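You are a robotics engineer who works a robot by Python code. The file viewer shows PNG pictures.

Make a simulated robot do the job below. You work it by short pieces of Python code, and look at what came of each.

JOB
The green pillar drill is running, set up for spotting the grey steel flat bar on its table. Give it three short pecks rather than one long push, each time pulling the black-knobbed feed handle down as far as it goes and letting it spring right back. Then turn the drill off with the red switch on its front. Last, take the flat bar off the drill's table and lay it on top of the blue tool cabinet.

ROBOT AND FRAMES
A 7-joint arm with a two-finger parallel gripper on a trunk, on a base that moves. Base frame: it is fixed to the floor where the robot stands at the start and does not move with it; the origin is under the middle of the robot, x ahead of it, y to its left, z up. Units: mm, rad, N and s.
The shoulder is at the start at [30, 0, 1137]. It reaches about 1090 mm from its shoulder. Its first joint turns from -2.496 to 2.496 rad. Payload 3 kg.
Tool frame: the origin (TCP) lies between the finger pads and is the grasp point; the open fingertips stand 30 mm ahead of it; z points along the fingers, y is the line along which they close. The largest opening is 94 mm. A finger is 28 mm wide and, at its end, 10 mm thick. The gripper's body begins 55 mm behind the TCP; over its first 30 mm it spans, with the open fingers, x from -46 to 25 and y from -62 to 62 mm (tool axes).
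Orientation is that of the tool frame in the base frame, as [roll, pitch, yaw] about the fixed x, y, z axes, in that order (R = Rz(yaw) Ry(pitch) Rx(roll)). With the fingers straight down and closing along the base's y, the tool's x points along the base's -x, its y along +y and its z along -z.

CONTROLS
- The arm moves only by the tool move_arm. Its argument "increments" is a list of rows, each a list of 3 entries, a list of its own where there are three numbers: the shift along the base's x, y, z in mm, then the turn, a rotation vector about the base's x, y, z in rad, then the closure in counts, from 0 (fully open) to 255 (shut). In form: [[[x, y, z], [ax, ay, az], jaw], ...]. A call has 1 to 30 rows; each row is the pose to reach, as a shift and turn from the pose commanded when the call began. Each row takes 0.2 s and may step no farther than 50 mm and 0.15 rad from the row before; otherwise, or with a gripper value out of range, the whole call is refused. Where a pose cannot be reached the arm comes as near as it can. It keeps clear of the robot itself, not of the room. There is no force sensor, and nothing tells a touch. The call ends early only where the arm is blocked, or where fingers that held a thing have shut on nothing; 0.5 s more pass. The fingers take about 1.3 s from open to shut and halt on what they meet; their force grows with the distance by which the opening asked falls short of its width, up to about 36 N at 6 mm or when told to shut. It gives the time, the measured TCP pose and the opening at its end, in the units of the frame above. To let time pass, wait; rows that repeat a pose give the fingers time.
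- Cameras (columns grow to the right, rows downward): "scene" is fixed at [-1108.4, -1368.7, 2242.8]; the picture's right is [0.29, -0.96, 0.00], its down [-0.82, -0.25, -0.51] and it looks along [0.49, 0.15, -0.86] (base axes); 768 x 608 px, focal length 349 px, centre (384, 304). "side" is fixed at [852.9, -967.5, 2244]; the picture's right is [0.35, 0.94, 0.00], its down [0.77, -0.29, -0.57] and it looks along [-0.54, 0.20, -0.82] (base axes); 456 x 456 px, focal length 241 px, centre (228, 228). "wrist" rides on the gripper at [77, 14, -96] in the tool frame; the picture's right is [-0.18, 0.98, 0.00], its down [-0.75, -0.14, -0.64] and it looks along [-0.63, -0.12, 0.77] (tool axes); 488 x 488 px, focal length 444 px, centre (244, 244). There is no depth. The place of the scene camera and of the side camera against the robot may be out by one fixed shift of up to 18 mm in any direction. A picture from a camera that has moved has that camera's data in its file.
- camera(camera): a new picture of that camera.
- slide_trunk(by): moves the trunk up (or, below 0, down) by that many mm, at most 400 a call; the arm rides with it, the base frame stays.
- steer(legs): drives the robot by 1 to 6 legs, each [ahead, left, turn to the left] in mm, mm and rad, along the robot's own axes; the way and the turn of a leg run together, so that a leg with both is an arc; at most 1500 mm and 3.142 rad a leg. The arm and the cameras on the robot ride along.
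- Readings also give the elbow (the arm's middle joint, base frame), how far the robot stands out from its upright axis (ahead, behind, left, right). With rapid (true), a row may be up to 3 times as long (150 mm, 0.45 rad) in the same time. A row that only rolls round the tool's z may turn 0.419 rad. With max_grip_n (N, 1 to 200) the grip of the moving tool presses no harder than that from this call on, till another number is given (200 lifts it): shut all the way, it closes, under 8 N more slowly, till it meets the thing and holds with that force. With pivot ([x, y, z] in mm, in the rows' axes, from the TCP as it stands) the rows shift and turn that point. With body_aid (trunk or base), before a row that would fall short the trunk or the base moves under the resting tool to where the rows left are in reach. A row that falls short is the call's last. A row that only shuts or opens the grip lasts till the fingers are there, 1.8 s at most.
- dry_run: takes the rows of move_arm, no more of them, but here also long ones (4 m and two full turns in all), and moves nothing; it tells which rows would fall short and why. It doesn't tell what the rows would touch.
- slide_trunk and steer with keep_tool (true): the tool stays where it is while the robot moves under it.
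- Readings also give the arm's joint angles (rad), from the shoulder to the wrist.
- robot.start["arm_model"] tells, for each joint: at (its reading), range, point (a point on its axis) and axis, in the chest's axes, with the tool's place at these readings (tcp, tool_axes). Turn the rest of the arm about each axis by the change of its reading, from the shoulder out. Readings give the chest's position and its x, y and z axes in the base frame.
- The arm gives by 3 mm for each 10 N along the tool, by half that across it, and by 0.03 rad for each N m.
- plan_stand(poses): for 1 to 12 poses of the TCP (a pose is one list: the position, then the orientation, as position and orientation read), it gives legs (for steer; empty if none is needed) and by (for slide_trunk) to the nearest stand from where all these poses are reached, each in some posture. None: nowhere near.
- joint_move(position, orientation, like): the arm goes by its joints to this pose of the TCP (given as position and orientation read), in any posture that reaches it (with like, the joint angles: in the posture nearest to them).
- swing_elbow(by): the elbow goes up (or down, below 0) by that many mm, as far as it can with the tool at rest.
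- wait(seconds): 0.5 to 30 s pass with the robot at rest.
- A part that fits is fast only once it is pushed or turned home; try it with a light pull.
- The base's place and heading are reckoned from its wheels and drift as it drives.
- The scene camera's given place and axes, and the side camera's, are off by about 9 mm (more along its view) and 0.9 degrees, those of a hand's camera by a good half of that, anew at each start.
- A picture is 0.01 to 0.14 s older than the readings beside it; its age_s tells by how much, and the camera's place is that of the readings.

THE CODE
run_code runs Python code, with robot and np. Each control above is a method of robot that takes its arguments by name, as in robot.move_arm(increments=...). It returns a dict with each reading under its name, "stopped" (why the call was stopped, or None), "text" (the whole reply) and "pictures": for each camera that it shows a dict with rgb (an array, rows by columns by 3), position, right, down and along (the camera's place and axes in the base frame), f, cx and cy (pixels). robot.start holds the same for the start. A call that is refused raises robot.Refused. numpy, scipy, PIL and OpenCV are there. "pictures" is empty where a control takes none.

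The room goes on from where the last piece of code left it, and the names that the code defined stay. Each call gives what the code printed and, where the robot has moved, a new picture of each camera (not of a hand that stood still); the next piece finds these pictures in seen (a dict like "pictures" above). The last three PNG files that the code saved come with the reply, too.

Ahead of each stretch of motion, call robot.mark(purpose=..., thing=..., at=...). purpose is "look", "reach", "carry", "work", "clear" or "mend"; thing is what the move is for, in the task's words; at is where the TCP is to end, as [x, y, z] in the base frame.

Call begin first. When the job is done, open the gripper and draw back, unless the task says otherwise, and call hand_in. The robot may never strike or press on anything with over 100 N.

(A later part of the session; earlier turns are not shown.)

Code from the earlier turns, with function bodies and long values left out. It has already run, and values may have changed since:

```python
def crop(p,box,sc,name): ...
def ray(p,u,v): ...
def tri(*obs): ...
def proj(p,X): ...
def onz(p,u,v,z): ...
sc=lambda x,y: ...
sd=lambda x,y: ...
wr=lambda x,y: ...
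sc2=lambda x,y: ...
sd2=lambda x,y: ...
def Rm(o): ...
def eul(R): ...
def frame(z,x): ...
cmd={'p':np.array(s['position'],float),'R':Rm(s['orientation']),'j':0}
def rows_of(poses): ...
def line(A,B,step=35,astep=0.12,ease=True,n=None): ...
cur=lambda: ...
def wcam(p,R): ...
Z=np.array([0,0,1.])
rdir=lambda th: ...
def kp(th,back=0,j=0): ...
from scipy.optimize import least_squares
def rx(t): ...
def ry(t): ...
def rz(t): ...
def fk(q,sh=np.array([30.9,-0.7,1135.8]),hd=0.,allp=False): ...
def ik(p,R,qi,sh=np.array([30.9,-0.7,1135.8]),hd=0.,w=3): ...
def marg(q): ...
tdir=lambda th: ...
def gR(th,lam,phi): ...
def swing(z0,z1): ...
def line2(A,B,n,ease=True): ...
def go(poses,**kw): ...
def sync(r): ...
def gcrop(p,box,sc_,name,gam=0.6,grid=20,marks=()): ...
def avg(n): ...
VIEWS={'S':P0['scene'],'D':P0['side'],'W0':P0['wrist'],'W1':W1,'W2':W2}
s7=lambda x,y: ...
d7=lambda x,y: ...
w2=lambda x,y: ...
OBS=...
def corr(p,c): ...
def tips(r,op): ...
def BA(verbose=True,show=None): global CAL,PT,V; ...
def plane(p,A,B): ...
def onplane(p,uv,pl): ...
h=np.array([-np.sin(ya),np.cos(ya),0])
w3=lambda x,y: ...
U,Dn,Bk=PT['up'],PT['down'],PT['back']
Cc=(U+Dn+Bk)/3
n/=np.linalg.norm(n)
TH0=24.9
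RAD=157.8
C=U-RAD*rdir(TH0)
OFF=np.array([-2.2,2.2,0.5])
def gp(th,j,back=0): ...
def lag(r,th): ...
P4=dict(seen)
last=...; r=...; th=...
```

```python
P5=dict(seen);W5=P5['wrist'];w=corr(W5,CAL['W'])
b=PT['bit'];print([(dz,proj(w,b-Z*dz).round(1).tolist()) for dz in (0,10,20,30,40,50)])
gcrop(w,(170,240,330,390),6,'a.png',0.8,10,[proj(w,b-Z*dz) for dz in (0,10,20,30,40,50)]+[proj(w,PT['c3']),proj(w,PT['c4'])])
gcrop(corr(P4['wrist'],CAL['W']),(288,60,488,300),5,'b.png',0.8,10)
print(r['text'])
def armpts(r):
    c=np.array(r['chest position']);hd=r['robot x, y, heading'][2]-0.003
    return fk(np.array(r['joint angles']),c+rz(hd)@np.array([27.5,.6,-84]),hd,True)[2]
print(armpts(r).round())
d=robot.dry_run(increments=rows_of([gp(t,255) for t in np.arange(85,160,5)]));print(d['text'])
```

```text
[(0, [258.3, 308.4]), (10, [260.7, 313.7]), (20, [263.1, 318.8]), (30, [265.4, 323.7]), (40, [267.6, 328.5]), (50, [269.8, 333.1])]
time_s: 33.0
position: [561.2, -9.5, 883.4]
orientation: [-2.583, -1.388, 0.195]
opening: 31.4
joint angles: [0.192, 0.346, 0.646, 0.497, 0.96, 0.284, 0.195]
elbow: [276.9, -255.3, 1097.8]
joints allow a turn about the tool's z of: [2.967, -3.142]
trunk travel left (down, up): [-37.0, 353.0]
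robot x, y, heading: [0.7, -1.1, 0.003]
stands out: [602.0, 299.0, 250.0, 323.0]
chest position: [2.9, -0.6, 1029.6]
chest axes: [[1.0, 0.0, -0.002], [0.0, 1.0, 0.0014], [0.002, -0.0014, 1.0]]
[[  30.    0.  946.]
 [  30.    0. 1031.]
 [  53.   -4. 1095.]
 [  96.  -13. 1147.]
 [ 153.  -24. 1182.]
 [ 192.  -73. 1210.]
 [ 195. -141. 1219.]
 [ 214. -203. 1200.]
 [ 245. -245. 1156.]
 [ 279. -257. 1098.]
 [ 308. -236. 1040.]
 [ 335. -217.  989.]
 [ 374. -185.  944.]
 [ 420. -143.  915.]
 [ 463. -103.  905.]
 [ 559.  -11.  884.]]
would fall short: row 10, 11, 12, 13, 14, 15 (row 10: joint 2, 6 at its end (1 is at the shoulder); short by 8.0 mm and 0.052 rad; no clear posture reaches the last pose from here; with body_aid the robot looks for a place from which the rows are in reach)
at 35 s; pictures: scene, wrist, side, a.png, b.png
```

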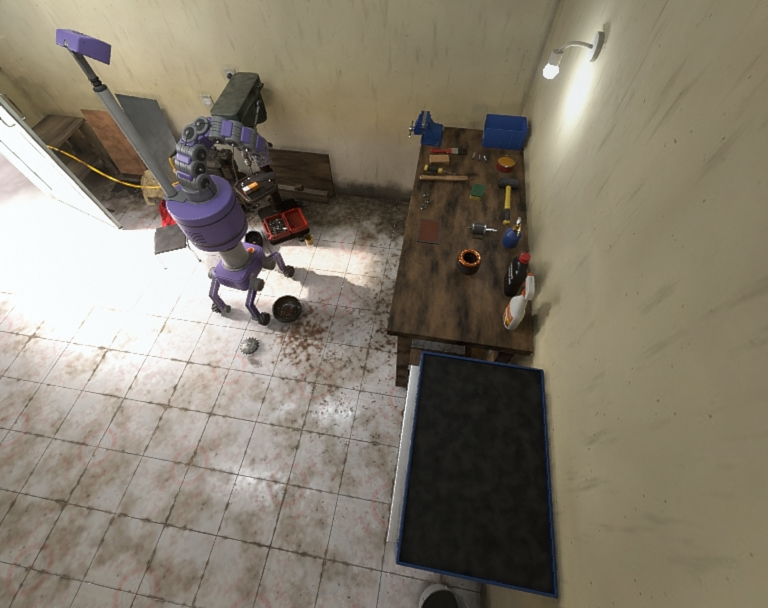

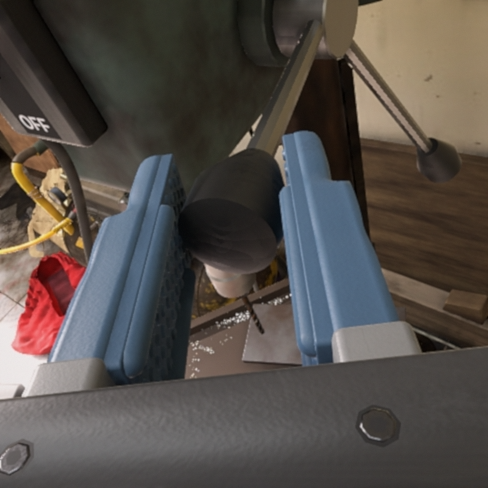

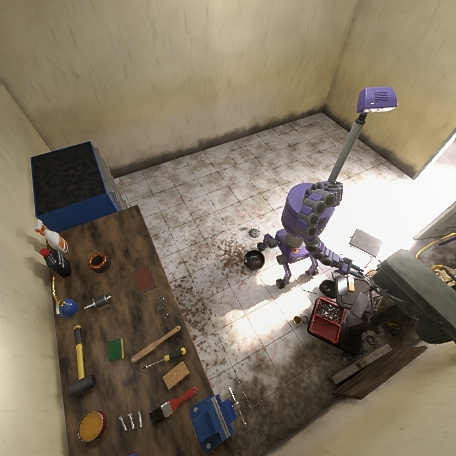

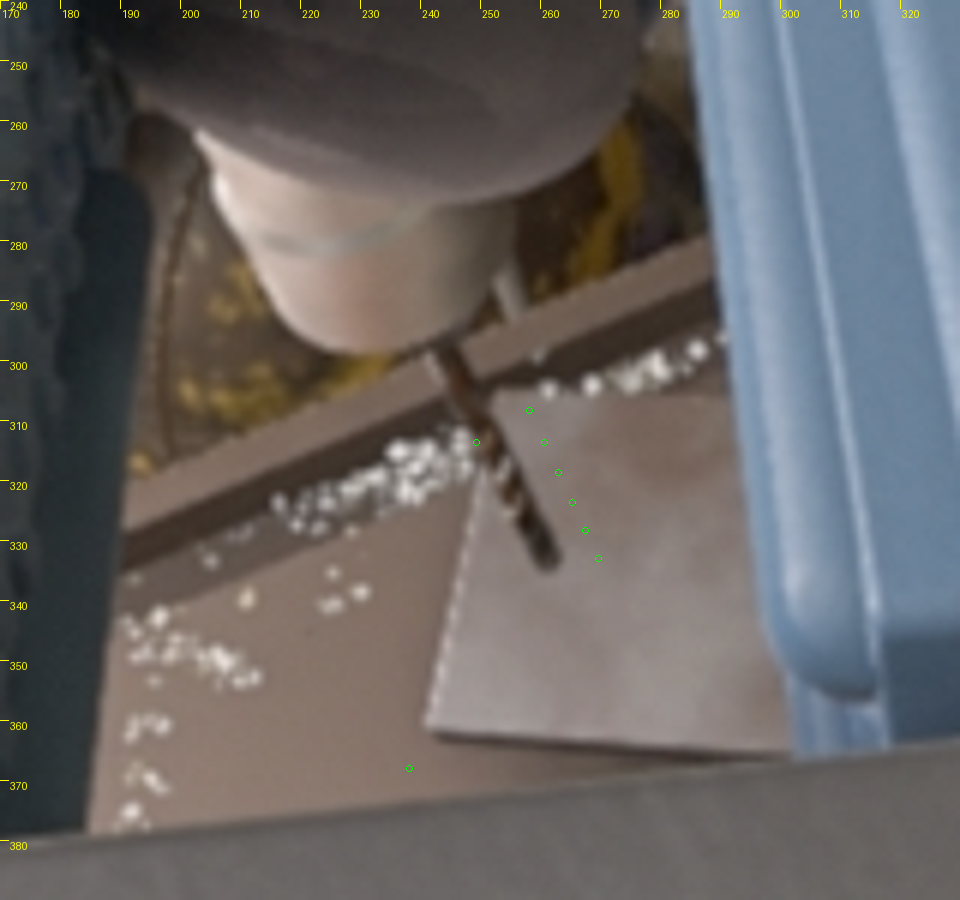

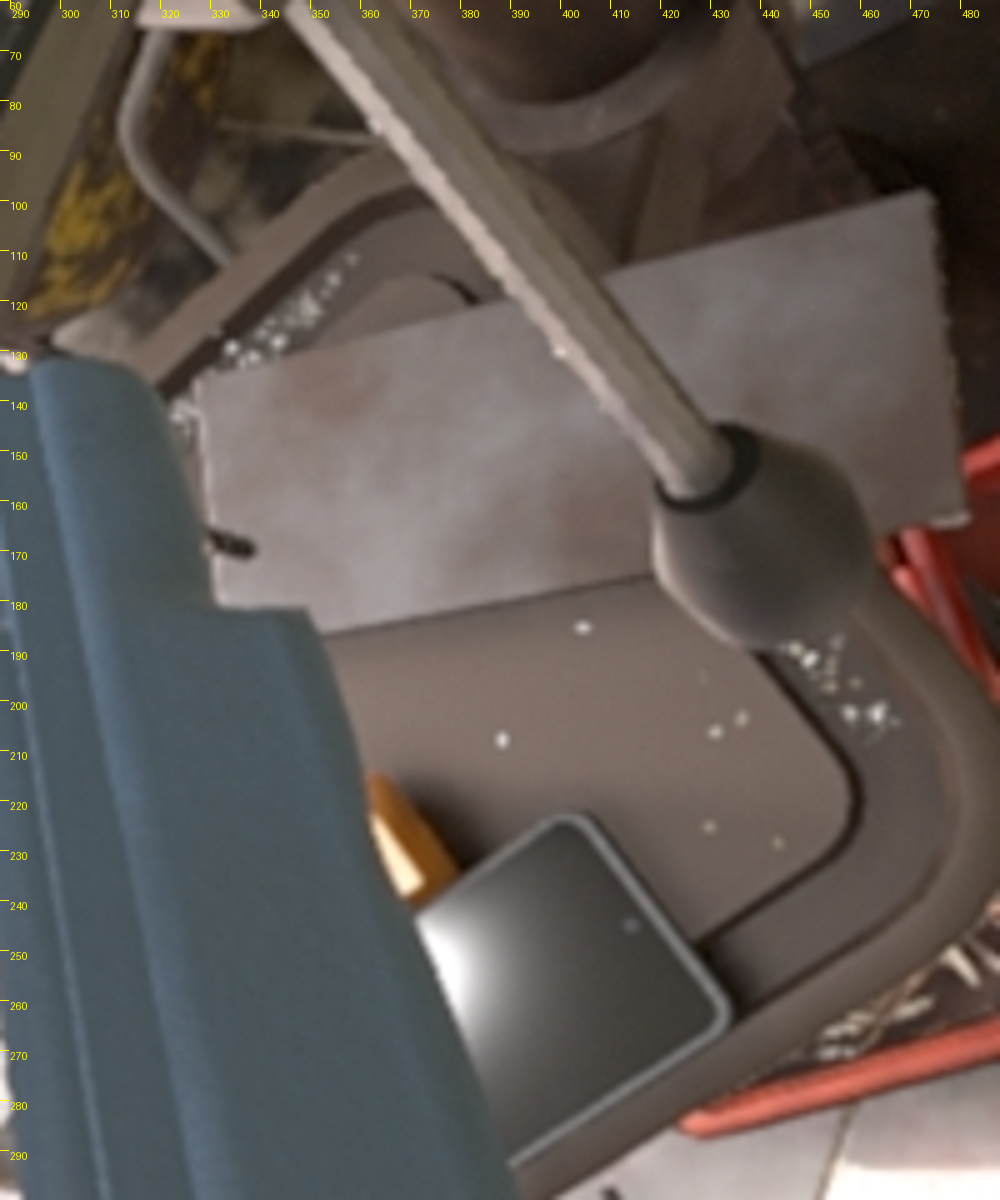

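```python
last=-1.5
for i in range(5):
    r=go([gp(th+4,255),gp(th+8,255)]);th+=8;l=lag(r,th);print(th,l)
    if r['stopped'] or l[0]<last-2.0 or abs(l[1])>4.5 or abs(r['opening']-31.4)>1.5: break
    last=l[0]
```

```text
t 38.2 stopped None pos [558.8, -10.1, 861.1] err [-1.   1.4  2.6] [-0.012 -0.01  -0.001] open 31.4 q [0.126, 0.394, 0.646, 0.468, 1.011, 0.372, 0.054]
89.9 [-2.2 -1.  -1. ]
t 39.3 stopped None pos [560.1, -10.8, 837.4] err [-1.2  0.5  2.6] [-0.008 -0.006 -0.001] open 31.0 q [0.056, 0.454, 0.604, 0.433, 1.136, 0.476, -0.059]
97.9 [-2.  -1.  -1.9]
t 40.4 stopped None pos [565.4, -9.6, 813.5] err [-0.7  1.   1.8] [-0.004 -0.01  -0.007] open 31.2 q [0.031, 0.517, 0.51, 0.4, 1.323, 0.579, -0.159]
105.9 [-0.9 -1.6 -1.5]
t 41.5 stopped None pos [574.1, -8.0, 791.3] err [0.1 1.4 1.9] [-0.009 -0.009 -0.003] open 31.2 q [-0.04, 0.576, 0.463, 0.353, 1.494, 0.667, -0.176]
113.9 [-0.4 -2.6 -1.2]
t 42.5 stopped None pos [583.8, -5.7, 770.6] err [-1.   2.1  2.2] [-0.001  0.003 -0.008] open 31.4 q [0.36, 0.613, 0.126, 0.328, 1.724, 0.681, -0.304]
121.9 [-0.8 -1.8 -0.3]
at 43 s; pictures: scene, wrist, side
```

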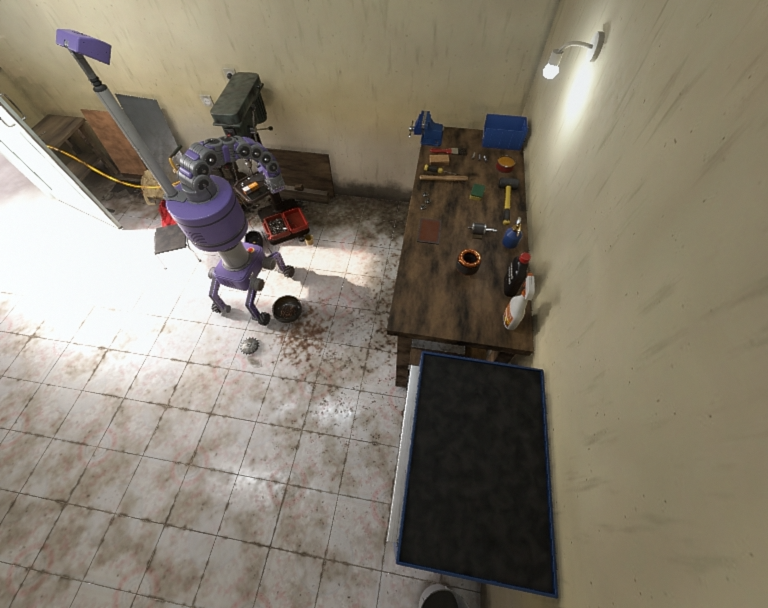

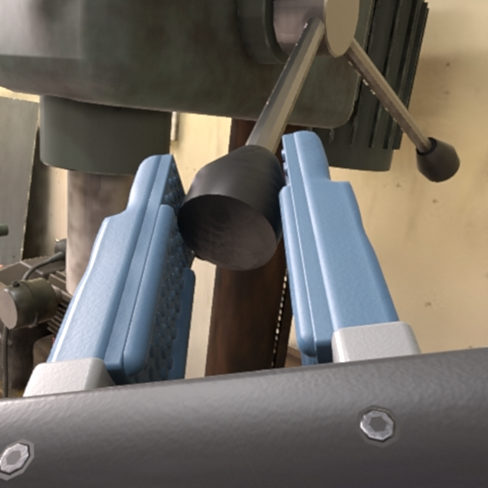

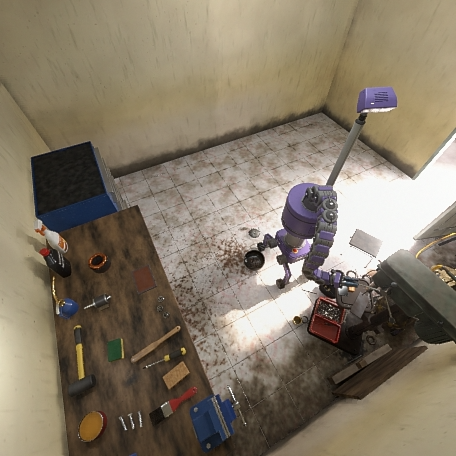

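```python
P6=dict(seen);W6=P6['wrist'];VIEWS['W4']=P4['wrist'];VIEWS['W5']=W5;VIEWS['W6']=W6
w4=lambda x,y:(288+x/5,60+y/5);w5=lambda x,y:(170+x/6,240+y/6)
OBS['c1']['W4']=w4(969,519);OBS['c2']['W4']=w4(931,190);OBS['c4']['W4']=w4(196,379)
OBS['c3']['W5']=w5(426,728);OBS['c4']['W5']=w5(494,387)
BA(show=['up','down','back','c1','c2','c3','c4','bit','pk1'])
def f(x):
    b=x[:3];k=x[3]
    return np.r_[proj(V['W2'],b)-OBS['bit']['W2'],proj(V['W3'],b)-OBS['bit']['W3'],(proj(V['S'],b)-OBS['bit']['S'])*.5,proj(V['W4'],b-Z*k*14.2)-w4(257,550),proj(V['W5'],b-Z*k*56.4)-w5(553,570)]
rr=least_squares(f,np.r_[PT['bit'],.7]);print(rr.x,rr.fun.round(1))
print([np.linalg.norm(PT[i]-PT[j]).round(1) for i,j in(('c1','c2'),('c3','c4'),('c1','c3'),('c2','c4'))])
gcrop(P6['scene'],(205,95,305,215),9,'a.png',0.7,10)
gcrop(P6['side'],(325,255,425,335),11,'b.png',0.7,10)
print(armpts(r).round())
```

```text
S [ 0.2041 -2.8516  8.3977 -0.0007 -0.0095  0.0138  0.0015]
D [-2.7297  9.5632 11.4295 -0.0027  0.007   0.0018  0.0004]
W [ 2.7989 -2.6159  8.6935  0.0041  0.0081 -0.0039  0.0017]
[[2.2, -0.7], [2.7, 1.9], [0.4, 0.1], [0.2, 2.5], [1.7, -0.8], [2.3, 1.9], [-6.2, -0.7], [-4.0, 0.9]]
c1 [702.7  18.4 496.2] [1.2 1.3 5.2] {'W0': [0.0, -0.2], 'W1': [0.9, 0.6], 'W2': [-0.2, -0.7], 'D': [-0.7, -0.3], 'S': [0.5, 0.1], 'W4': [-0.1, 1.0]}
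c2 [773.3  57.8 490.5] [2.1 1.9 7.1] {'W0': [-0.3, -0.3], 'W1': [0.1, -0.1], 'D': [0.1, 0.5], 'S': [0.1, -0.5], 'W4': [-0.2, 0.1]}
c3 [614.3 177.1 500. ] [1.  2.4 4.7] {'W2': [1.0, -1.0], 'D': [0.4, -0.8], 'W3': [-0.1, 0.3], 'W5': [-0.3, 0.2]}
pk1 [598.9 126.2 525. ] [1.5 2.2 5.1] {'W2': [0.5, -1.6], 'D': [-0.1, 0.1], 'S': [-0.5, 0.0], 'W3': [-0.2, 0.9]}
down [634.3  10.1 723.6] [0.8 1.1 3.4] {'W0': [-0.1, 0.0], 'W1': [1.3, -0.3], 'W2': [0.5, -1.1], 'S': [0.2, 0.5], 'W3': [-0.1, 1.4]}
up [ 658.5   14.1 1001.4] [0.5 0.8 1. ] {'W1': [-0.3, -0.9], 'W2': [1.1, -1.7], 'D': [-0.1, 0.0], 'S': [0.2, -0.6], 'W3': [-0.6, 0.4]}
back [879.9  47.4 847.7] [2.9 1.9 3.4] {'W1': [-0.2, -0.1], 'D': [-0.1, 0.2], 'S': [-0.4, -0.3]}
c4 [681.4 215.2 501.4] [1.1 2.6 4.7] {'W2': [0.6, -1.0], 'W3': [-0.6, 0.8], 'W4': [0.2, -0.1], 'W5': [-0.2, 0.1]}
bit [646.2 140.6 606.1] [1.9 2.7 5.5] {'W2': [0.0, -2.4], 'W3': [-0.4, 1.3], 'S': [1.3, 0.2]}
[643.09041438 152.43116059 577.04562318   0.57825294] [ 0.3 -1.1 -0.5  0.6  0.5  1.8 -0.2  0.6  0.3 -0.2]
[np.float64(81.1), np.float64(77.2), np.float64(181.6), np.float64(182.6)]
[[  30.   -1.  945.]
 [  30.   -1. 1030.]
 [  67.  -15. 1086.]
 [ 127.  -37. 1109.]
 [ 189.  -60. 1091.]
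 [ 247.  -91. 1073.]
 [ 301. -129. 1055.]
 [ 346. -164. 1018.]
 [ 378. -190.  964.]
 [ 394. -206.  899.]
 [ 391. -210.  831.]
 [ 389. -213.  771.]
 [ 416. -184.  715.]
 [ 461. -137.  697.]
 [ 499.  -96.  720.]
 [ 584.   -6.  774.]]
at 43 s; pictures: a.png, b.png
```

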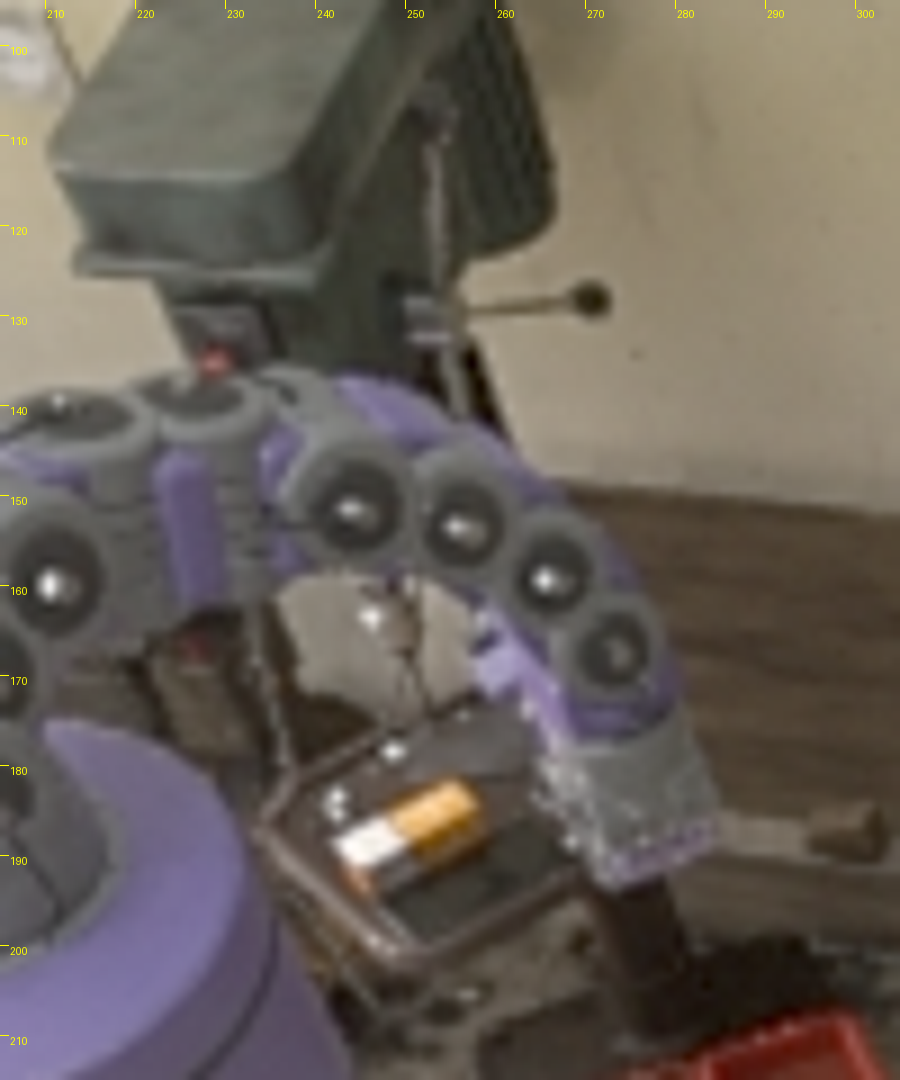

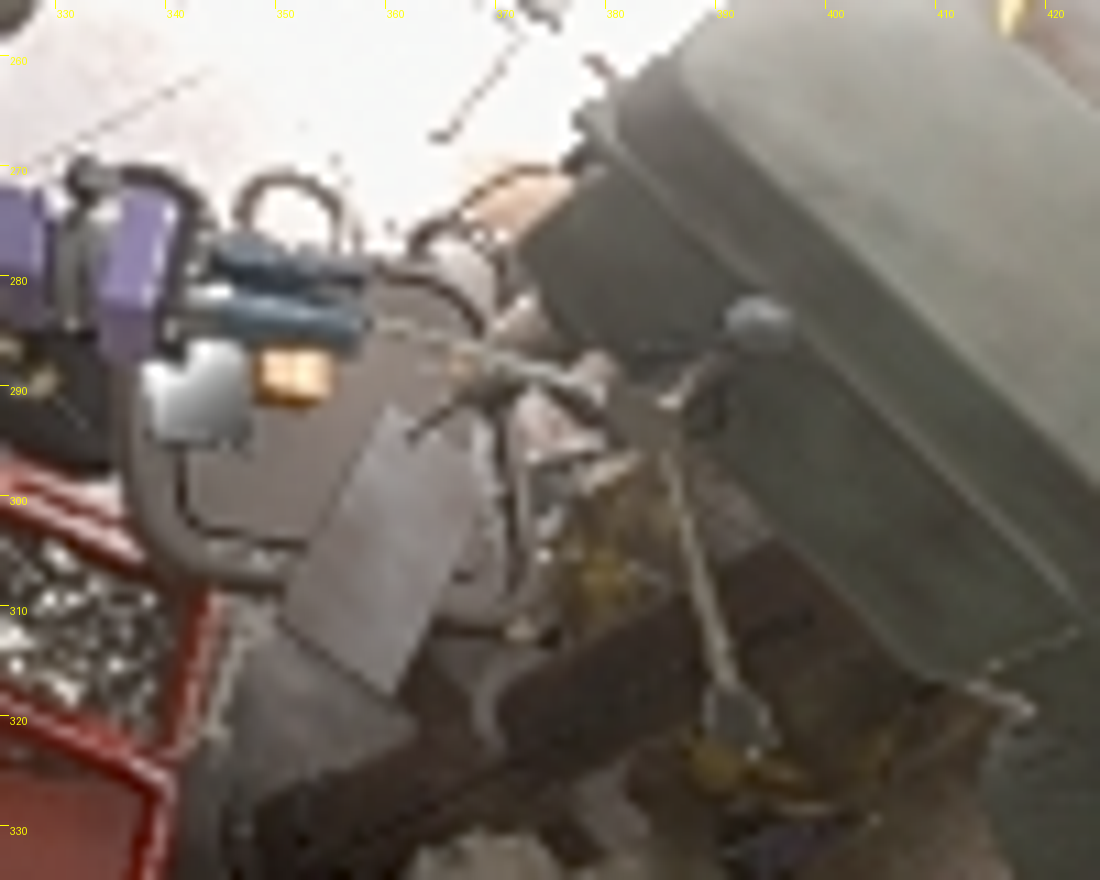

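```python
print('bit now',tri((V['S'],205+423/9,95+705/9),(V['D'],325+408/11,255+437/11)))
def gpm(th,j,mu,back=0):
    R=gR(th+2.1,5,35)@ry(-np.radians(mu));return (C+RAD*rdir(th)-(14.5+back)*R[:,2]-OFF,R,j)
print(gpm(120,0,30)[1][:,2]@tdir(120))
qn=np.array(r['joint angles'])
for z in (945,910):
  for t in (122,130,138,146,154,162):
    row=[]
    for mu in (0,10,20,30,40,50,60,70):
        p,R,_=gpm(t,0,mu);q,e=ik(p+OFF+[0,0,3],R,qn,np.array([30,-1,z]),w=1);row.append((mu,round(e),round(q[1],2),round(q[5],2)))
    print(z,t,[tuple(float(v) for v in x) for x in row])
```

```text
bit now (array([642. , 150.5, 552.3]), [9.7, 9.7])
0.5352506381205269
945 122 [(0.0, 0.0, 0.62, 0.68), (10.0, 0.0, 0.57, 0.62), (20.0, 0.0, 0.52, 0.56), (30.0, 0.0, 0.48, 0.5), (40.0, 0.0, 0.43, 0.45), (50.0, 0.0, 0.39, 0.4), (60.0, 0.0, 0.35, 0.35), (70.0, 0.0, 0.32, 0.29)]
945 130 [(0.0, 14.0, 0.65, 0.68), (10.0, 0.0, 0.62, 0.67), (20.0, 0.0, 0.57, 0.61), (30.0, 0.0, 0.53, 0.55), (40.0, 0.0, 0.48, 0.49), (50.0, 0.0, 0.44, 0.45), (60.0, 0.0, 0.4, 0.4), (70.0, 0.0, 0.37, 0.35)]
945 138 [(0.0, 44.0, 0.65, 0.68), (10.0, 16.0, 0.65, 0.67), (20.0, 0.0, 0.63, 0.65), (30.0, 0.0, 0.58, 0.6), (40.0, 0.0, 0.53, 0.54), (50.0, 0.0, 0.49, 0.49), (60.0, 0.0, 0.45, 0.45), (70.0, 0.0, 0.41, 0.41)]
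945 146 [(0.0, 74.0, 0.65, 0.68), (10.0, 46.0, 0.65, 0.67), (20.0, 18.0, 0.65, 0.65), (30.0, 0.0, 0.63, 0.64), (40.0, 0.0, 0.58, 0.59), (50.0, 0.0, 0.54, 0.54), (60.0, 0.0, 0.5, 0.5), (70.0, 0.0, 0.46, 0.45)]
945 154 [(0.0, 101.0, 0.65, 0.67), (10.0, 74.0, 0.65, 0.66), (20.0, 47.0, 0.65, 0.65), (30.0, 20.0, 0.65, 0.64), (40.0, 0.0, 0.63, 0.63), (50.0, 0.0, 0.59, 0.59), (60.0, 0.0, 0.54, 0.55), (70.0, 0.0, 0.5, 0.5)]
945 162 [(0.0, 128.0, 0.65, 0.67), (10.0, 102.0, 0.65, 0.66), (20.0, 75.0, 0.65, 0.64), (30.0, 48.0, 0.65, 0.63), (40.0, 21.0, 0.65, 0.62), (50.0, 0.0, 0.63, 0.62), (60.0, 0.0, 0.59, 0.59), (70.0, 0.0, 0.55, 0.55)]
910 122 [(0.0, 0.0, 0.58, 0.68), (10.0, 0.0, 0.53, 0.61), (20.0, 0.0, 0.49, 0.55), (30.0, 0.0, 0.44, 0.49), (40.0, 0.0, 0.4, 0.45), (50.0, 0.0, 0.36, 0.4), (60.0, 0.0, 0.32, 0.34), (70.0, 0.0, 0.29, 0.28)]
910 130 [(0.0, 0.0, 0.64, 0.68), (10.0, 0.0, 0.58, 0.66), (20.0, 0.0, 0.54, 0.6), (30.0, 0.0, 0.49, 0.54), (40.0, 0.0, 0.45, 0.49), (50.0, 0.0, 0.4, 0.44), (60.0, 0.0, 0.36, 0.4), (70.0, 0.0, 0.33, 0.34)]
910 138 [(0.0, 25.0, 0.65, 0.68), (10.0, 0.0, 0.64, 0.68), (20.0, 0.0, 0.59, 0.65), (30.0, 0.0, 0.54, 0.59), (40.0, 0.0, 0.5, 0.53), (50.0, 0.0, 0.45, 0.49), (60.0, 0.0, 0.41, 0.44), (70.0, 0.0, 0.37, 0.4)]
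910 146 [(0.0, 53.0, 0.65, 0.68), (10.0, 25.0, 0.65, 0.68), (20.0, 0.0, 0.64, 0.68), (30.0, 0.0, 0.59, 0.63), (40.0, 0.0, 0.55, 0.58), (50.0, 0.0, 0.5, 0.53), (60.0, 0.0, 0.46, 0.49), (70.0, 0.0, 0.42, 0.45)]
910 154 [(0.0, 81.0, 0.65, 0.68), (10.0, 53.0, 0.65, 0.68), (20.0, 26.0, 0.65, 0.67), (30.0, 0.0, 0.64, 0.66), (40.0, 0.0, 0.59, 0.63), (50.0, 0.0, 0.55, 0.58), (60.0, 0.0, 0.51, 0.54), (70.0, 0.0, 0.47, 0.49)]
910 162 [(0.0, 108.0, 0.65, 0.68), (10.0, 81.0, 0.65, 0.68), (20.0, 54.0, 0.65, 0.67), (30.0, 27.0, 0.65, 0.66), (40.0, 0.0, 0.64, 0.65), (50.0, 0.0, 0.6, 0.62), (60.0, 0.0, 0.55, 0.58), (70.0, 0.0, 0.51, 0.54)]
at 43 s; pictures: none, as the robot has not moved
```

```python
mu1=lambda t:max(0,1.4*(t-121.9))
last=-1.0
for i in range(4):
    r=go([gpm(th+3,255,mu1(th+3)),gpm(th+6,255,mu1(th+6))]);th+=6;l=lag(r,th);print(th,l)
    if r['stopped'] or l[0]<last-2.0 or abs(l[1])>4.5 or abs(r['opening']-31.4)>2: break
    last=l[0]
```

```text
t 45.5 stopped None pos [592.8, -5.3, 757.6] err [-0.9  1.   2. ] [-0.004 -0.012 -0.005] open 31.4 q [0.417, 0.616, 0.079, 0.325, 1.778, 0.656, -0.365]
127.9 [-0.5 -1.8 -1.3]
t 46.5 stopped None pos [603.0, -3.4, 746.3] err [-0.9  1.1  2.5] [-0.006 -0.01  -0.008] open 31.4 q [0.393, 0.614, 0.084, 0.33, 1.827, 0.641, -0.426]
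133.9 [-0.6 -2.2 -1.2]
t 47.5 stopped None pos [613.7, -1.1, 735.9] err [-1.6  1.3  2.7] [-0.007 -0.014 -0.007] open 31.4 q [0.363, 0.613, 0.087, 0.333, 1.894, 0.628, -0.48]
139.9 [-1. -2. -1.]
t 48.5 stopped None pos [624.9, 1.1, 725.9] err [-2.8  1.   2.1] [-0.008 -0.011 -0.009] open 31.4 q [0.326, 0.611, 0.091, 0.342, 1.977, 0.618, -0.534]
145.9 [-1.5 -0.9 -1.1]
at 49 s; pictures: scene, wrist, side
```

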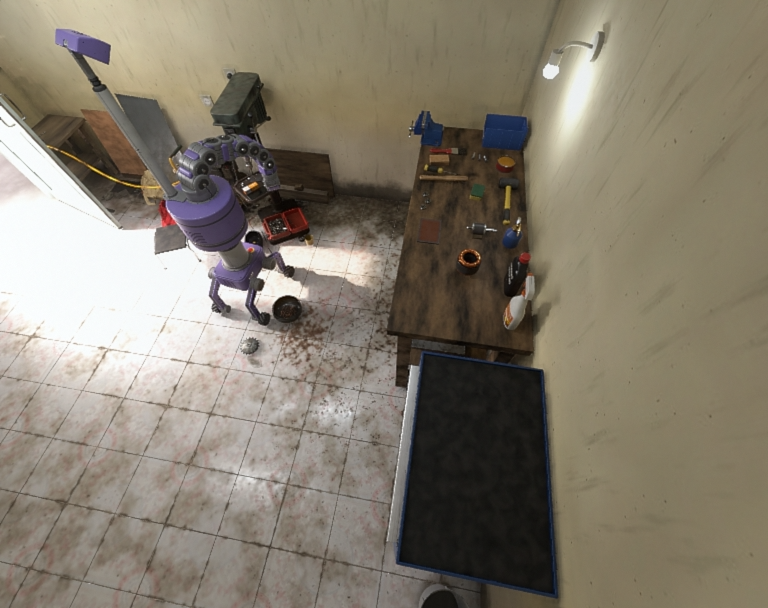

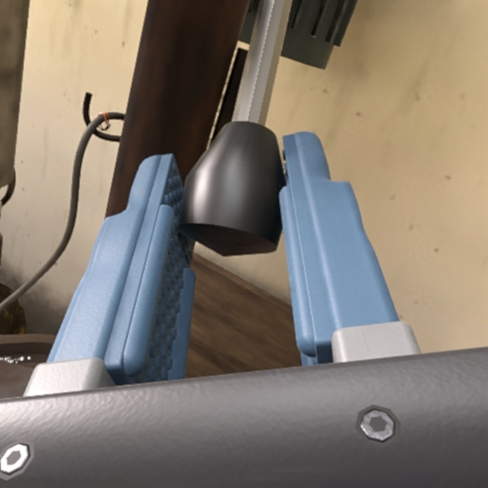

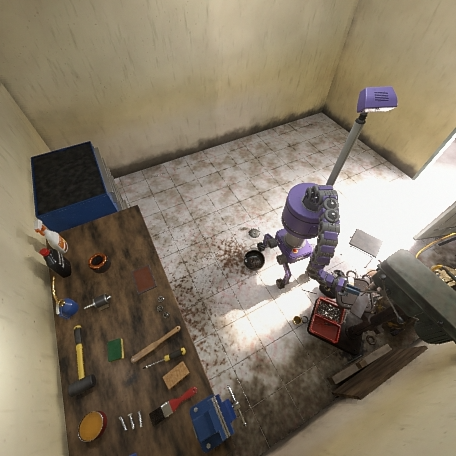

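```python
P7=dict(seen);w=corr(P7['wrist'],CAL['W']);b=rr.x[:3]
gcrop(P7['scene'],(225,145,285,205),16,'a.png',0.7,10,[proj(V['S'],[b[0],b[1],z]) for z in (500,520,540,560)])
gcrop(P7['side'],(340,270,400,325),16,'b.png',0.7,10,[proj(V['D'],[b[0],b[1],z]) for z in (500,520,540,560)])
Rr=Rm(r['orientation'])
gcrop(w,(120,90,350,300),4,'c.png',0.7,20,[proj(w,C+RAD*rdir(t)) for t in (th,th-2,th-4)])
```

```text
at 49 s; pictures: a.png, b.png, c.png
```

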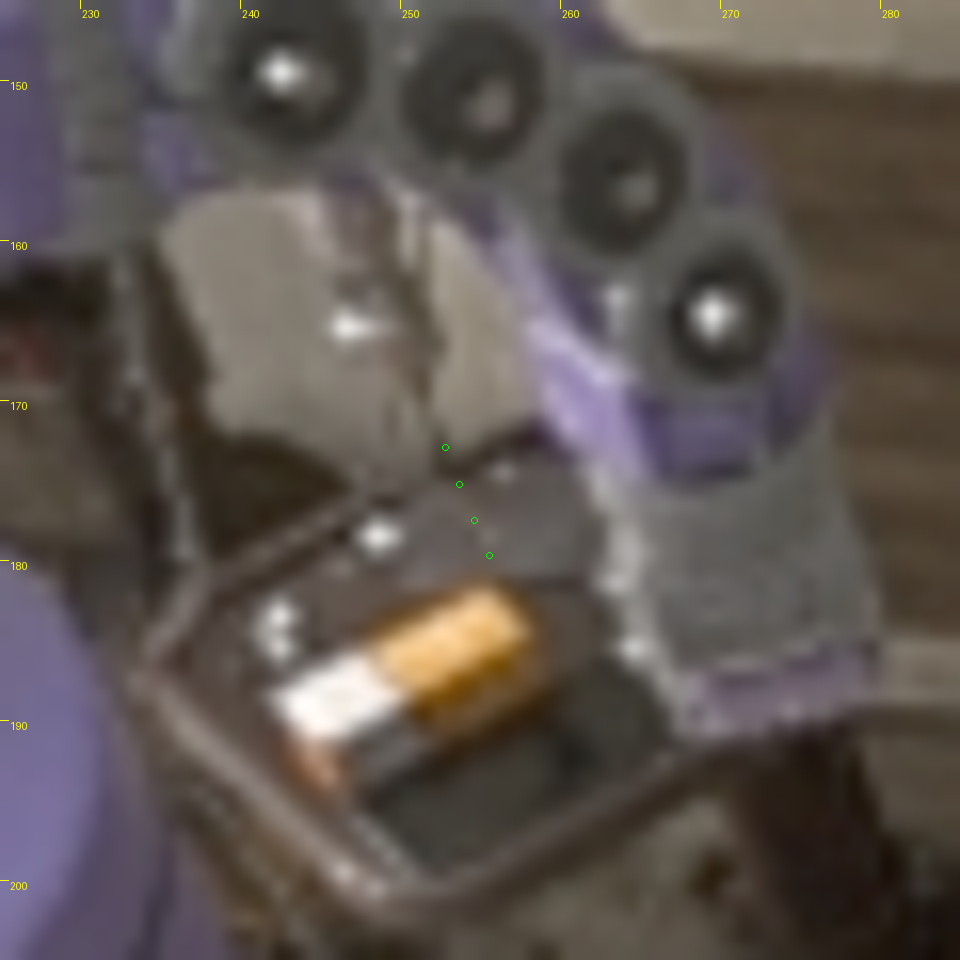

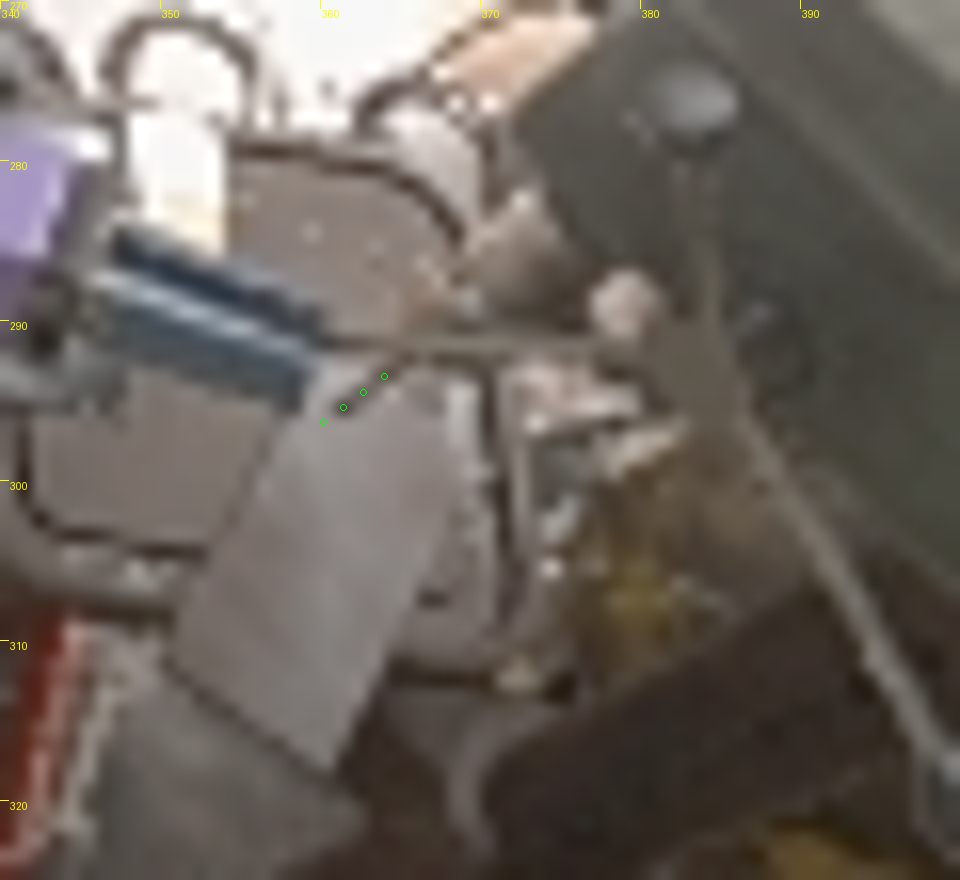

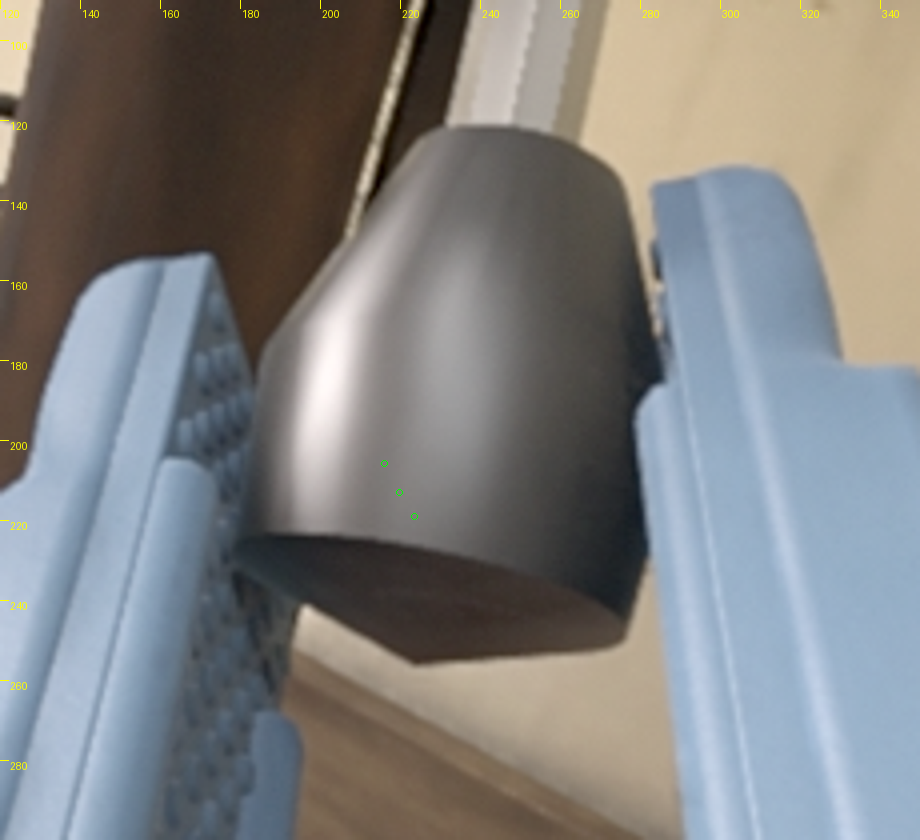

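```python
mu1=lambda t:max(0,1.4*(t-121.9)) if t<145.9 else 33.6+1.0*(t-145.9)
last=-1.5
for i in range(4):
    r=go([gpm(th+2,255,mu1(th+2)),gpm(th+4,255,mu1(th+4))]);th+=4;l=lag(r,th);print(th,l)
    if r['stopped'] or l[0]<last-1.5 or abs(l[1])>4.5 or abs(r['opening']-31.4)>2: break
    last=l[0]
```

```text
t 51.5 stopped None pos [634.2, 3.2, 719.8] err [-2.5  1.5  1.8] [-0.005 -0.012 -0.005] open 31.3 q [0.304, 0.618, 0.087, 0.333, 2.035, 0.618, -0.546]
149.9 [-1.  -1.  -0.7]
t 52.4 stopped None pos [644.5, 5.1, 714.4] err [-1.6  1.6  1.7] [-0.006 -0.011 -0.004] open 31.3 q [0.281, 0.625, 0.084, 0.326, 2.096, 0.618, -0.559]
153.9 [-0.  -1.3 -0.7]
t 53.4 stopped None pos [652.7, 6.1, 709.2] err [-3.1  0.7  1. ] [-0.006 -0.01  -0.005] open 31.3 q [0.26, 0.632, 0.079, 0.321, 2.161, 0.618, -0.571]
157.9 [-1.2 -0.1 -1.3]
t 54.3 stopped None pos [663.6, 8.3, 705.2] err [-2.2  1.   0.9] [-0.007 -0.009 -0.008] open 31.3 q [0.241, 0.637, 0.072, 0.314, 2.232, 0.618, -0.583]
161.9 [-0.3 -0.3 -1.2]
at 54 s; pictures: scene, wrist, side
```

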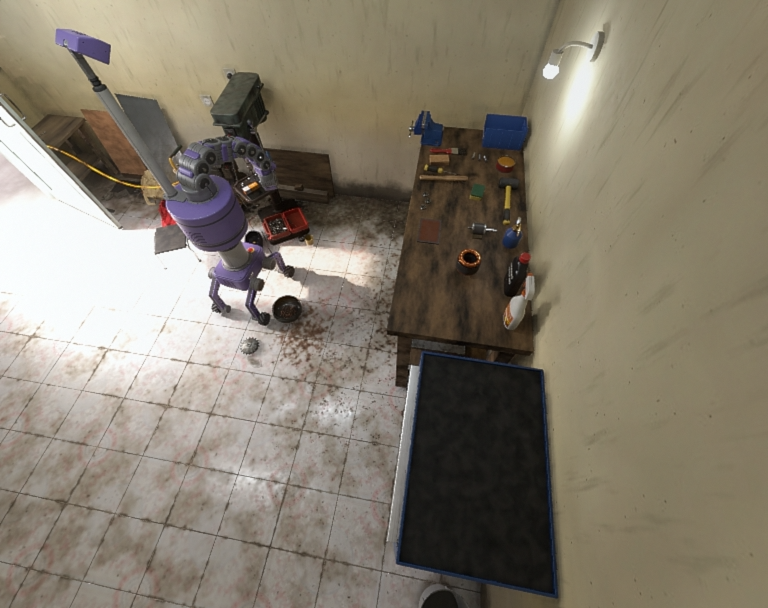

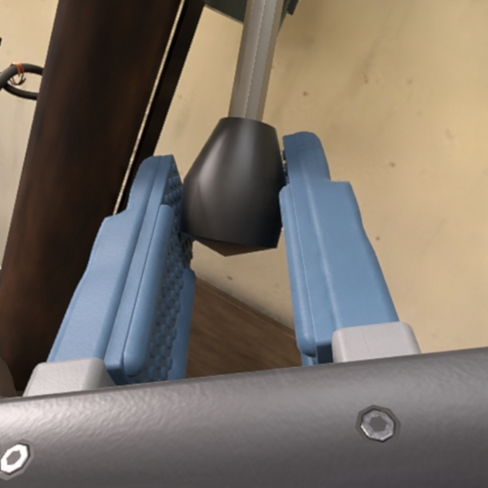

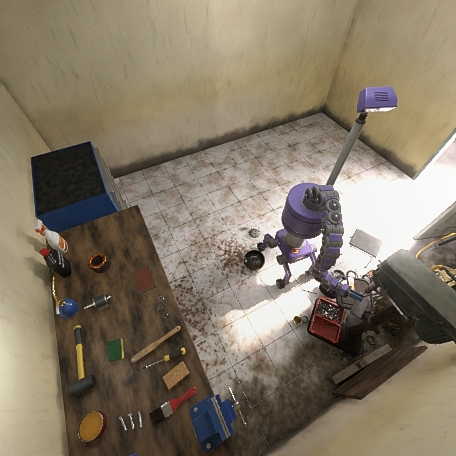

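```python
P8=dict(seen)
gcrop(P8['scene'],(225,145,285,205),16,'a.png',0.7,10,[proj(V['S'],[b[0],b[1],z]) for z in (500,)])
gcrop(P8['side'],(340,265,405,325),16,'b.png',0.7,10,[proj(V['D'],[b[0],b[1],z]) for z in (500,)]+[proj(V['D'],C+RAD*rdir(th+x)) for x in (120,-120)])
qn=np.array(r['joint angles'])
for z in (945,910):
  for t in (162,166,170,175,180,190,205):
    row=[]
    for mu in (40,50,55,60,65,70,80,90,100):
        p,R,_=gpm(t,0,mu);q,e=ik(p+OFF+[0,0,3],R,qn,np.array([30,-1,z]),w=1);row.append((mu,round(e),round(q[1],2),round(q[4],2)))
    print(z,t,[tuple(float(v) for v in x) for x in row if x[1]<3][:3])
```

```text
945 162 [(50.0, 0.0, 0.63, 2.24), (55.0, 0.0, 0.61, 2.28), (60.0, 0.0, 0.59, 2.33)]
945 166 [(55.0, 0.0, 0.63, 2.32), (60.0, 0.0, 0.61, 2.36), (65.0, 0.0, 0.59, 2.42)]
945 170 [(60.0, 0.0, 0.64, 2.4), (65.0, 0.0, 0.61, 2.45), (70.0, 0.0, 0.59, 2.51)]
945 175 [(65.0, 0.0, 0.64, 2.5), (70.0, 0.0, 0.62, 2.56), (80.0, 0.0, 0.57, 2.68)]
945 180 [(70.0, 2.0, 0.65, 2.6), (80.0, 0.0, 0.6, 2.73), (90.0, 0.0, 0.56, 2.86)]
945 190 []
945 205 []
910 162 [(40.0, 0.0, 0.64, 2.15), (50.0, 0.0, 0.59, 2.2), (55.0, 0.0, 0.57, 2.25)]
910 166 [(50.0, 0.0, 0.62, 2.24), (55.0, 0.0, 0.6, 2.28), (60.0, 0.0, 0.57, 2.33)]
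910 170 [(50.0, 0.0, 0.65, 2.29), (55.0, 0.0, 0.62, 2.32), (60.0, 0.0, 0.6, 2.37)]
910 175 [(60.0, 0.0, 0.63, 2.42), (65.0, 0.0, 0.6, 2.47), (70.0, 0.0, 0.58, 2.52)]
910 180 [(65.0, 0.0, 0.63, 2.52), (70.0, 0.0, 0.61, 2.57), (80.0, 0.0, 0.56, 2.69)]
910 190 [(80.0, 0.0, 0.62, 2.78), (90.0, 0.0, 0.58, 2.86), (100.0, 0.0, 0.55, 2.86)]
910 205 []
at 54 s; pictures: a.png, b.png
```

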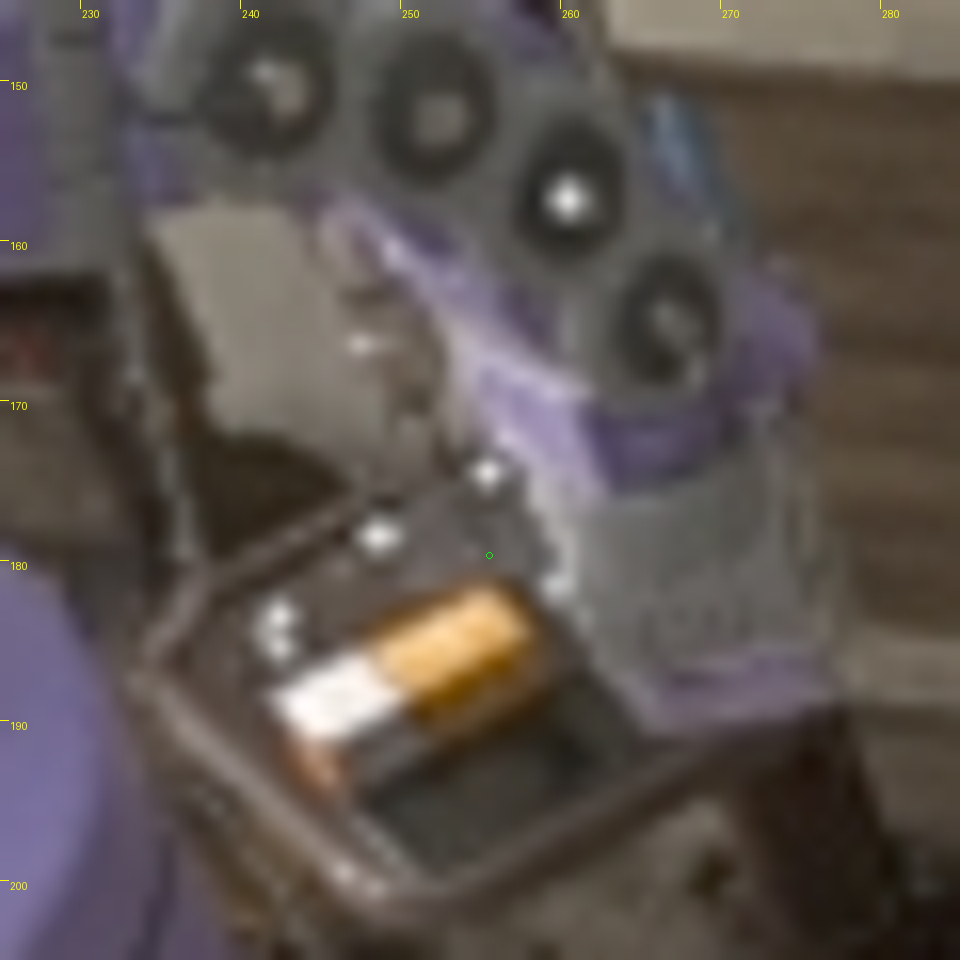

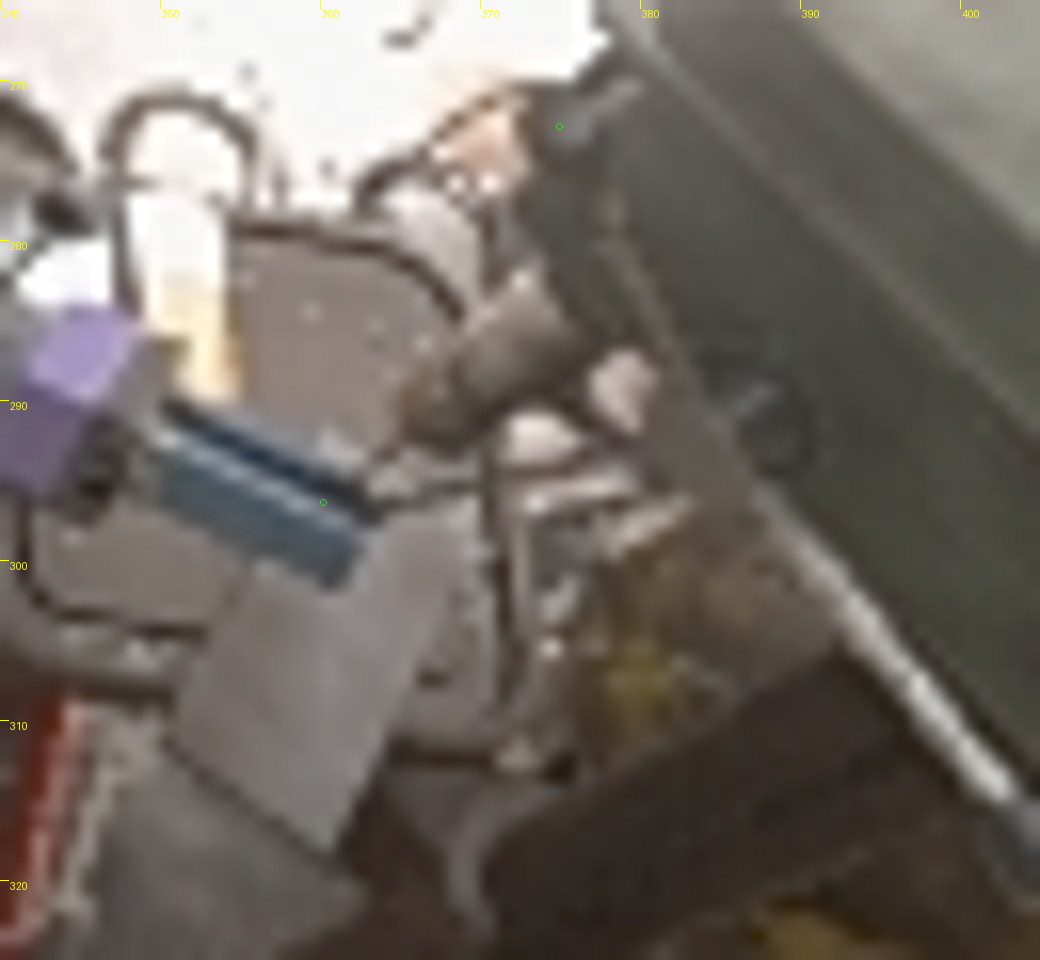

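```python
mu1=lambda t:float(np.interp(t,[121.9,145.9,161.9,181.9],[0,33.6,49.6,76.6]))
last=-0.7
for i in range(4):
    r=go([gpm(th+2,255,mu1(th+2)),gpm(th+4,255,mu1(th+4))]);th+=4;l=lag(r,th);print(th,l)
    if r['stopped'] or l[0]<last-1.5 or abs(l[1])>4.5 or abs(r['opening']-31.4)>2: break
    last=l[0]
```

```text
t 57.3 stopped None pos [672.1, 10.5, 702.8] err [-3.8  1.1  1.3] [-0.003 -0.01  -0.007] open 31.3 q [0.218, 0.637, 0.065, 0.318, 2.313, 0.614, -0.6]
time_s: 57.3
position: [672.1, 10.5, 702.8]
orientation: [1.197, -0.934, 2.362]
opening: 31.3
joint angles: [0.218, 0.637, 0.065, 0.318, 2.313, 0.614, -0.6]
elbow: [420.7, -121.9, 873.9]
joints allow a turn about the tool's z of: [3.665, -2.443]
trunk travel left (down, up): [-37.0, 353.0]
robot x, y, heading: [0.7, -1.1, 0.003]
stands out: [711.0, 299.0, 250.0, 269.0]
chest position: [2.4, -0.6, 1031.3]
chest axes: [[1.0, 0.0, -0.0019], [0.0, 1.0, 0.0004], [0.0019, -0.0004, 1.0]]
165.9 [-1.9 -0.4 -0.9]
t 58.1 stopped None pos [682.2, 11.8, 700.7] err [-4.   0.2  1.4] [-0.006 -0.006 -0.005] open 31.4 q [0.194, 0.635, 0.056, 0.321, 2.403, 0.611, -0.618]
time_s: 58.1
position: [682.2, 11.8, 700.7]
orientation: [1.228, -0.927, 2.287]
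opening: 31.4
joint angles: [0.194, 0.635, 0.056, 0.321, 2.403, 0.611, -0.618]
elbow: [425.4, -109.9, 875.7]
joints allow a turn about the tool's z of: [3.665, -2.443]
trunk travel left (down, up): [-37.0, 353.0]
robot x, y, heading: [0.7, -1.1, 0.003]
stands out: [720.0, 299.0, 250.0, 269.0]
chest position: [3.0, -0.0, 1029.5]
chest axes: [[1.0, 0.0, -0.002], [0.0, 1.0, 0.0], [0.002, 0.0, 1.0]]
169.9 [-2.2 -0.5 -1.8]
t 59.1 stopped None pos [690.9, 15.4, 697.7] err [-5.7  1.5 -0.2] [-0.008 -0.004 -0.005] open 31.0 q [0.171, 0.632, 0.047, 0.323, 2.492, 0.607, -0.632]
time_s: 59.1
position: [690.9, 15.4, 697.7]
orientation: [1.252, -0.922, 2.215]
opening: 31.0
joint angles: [0.171, 0.632, 0.047, 0.323, 2.492, 0.607, -0.632]
elbow: [430.5, -91.2, 878.8]
joints allow a turn about the tool's z of: [3.665, -2.443]
trunk travel left (down, up): [-37.0, 353.0]
robot x, y, heading: [0.7, -1.1, 0.003]
stands out: [728.0, 299.0, 250.0, 269.0]
chest position: [2.6, -0.2, 1029.6]
chest axes: [[1.0, -0.0001, -0.0016], [0.0001, 1.0, 0.0003], [0.0016, -0.0003, 1.0]]
173.9 [-3.5  1.1 -0.2]
t 60.0 stopped None pos [691.3, 14.7, 698.1] err [-15.9  -1.5   0.9] [-0.002 -0.005 -0.009] open 31.4 q [0.147, 0.632, 0.037, 0.332, 2.592, 0.611, -0.641]
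time_s: 60.0
position: [691.3, 14.7, 698.1]
orientation: [1.259, -0.924, 2.152]
opening: 31.4
joint angles: [0.147, 0.632, 0.037, 0.332, 2.592, 0.611, -0.641]
elbow: [430.7, -80.5, 879.7]
joints allow a turn about the tool's z of: [3.665, -2.618]
trunk travel left (down, up): [-37.0, 353.0]
robot x, y, heading: [0.4, -1.1, 0.003]
stands out: [729.0, 299.0, 250.0, 269.0]
chest position: [-1.6, -0.7, 1031.0]
chest axes: [[1.0, -0.0001, 0.0009], [0.0001, 1.0, 0.0006], [-0.0009, -0.0006, 1.0]]
177.9 [-14.1   0.2  -1.7]
at 60 s; pictures: scene, wrist, side
```

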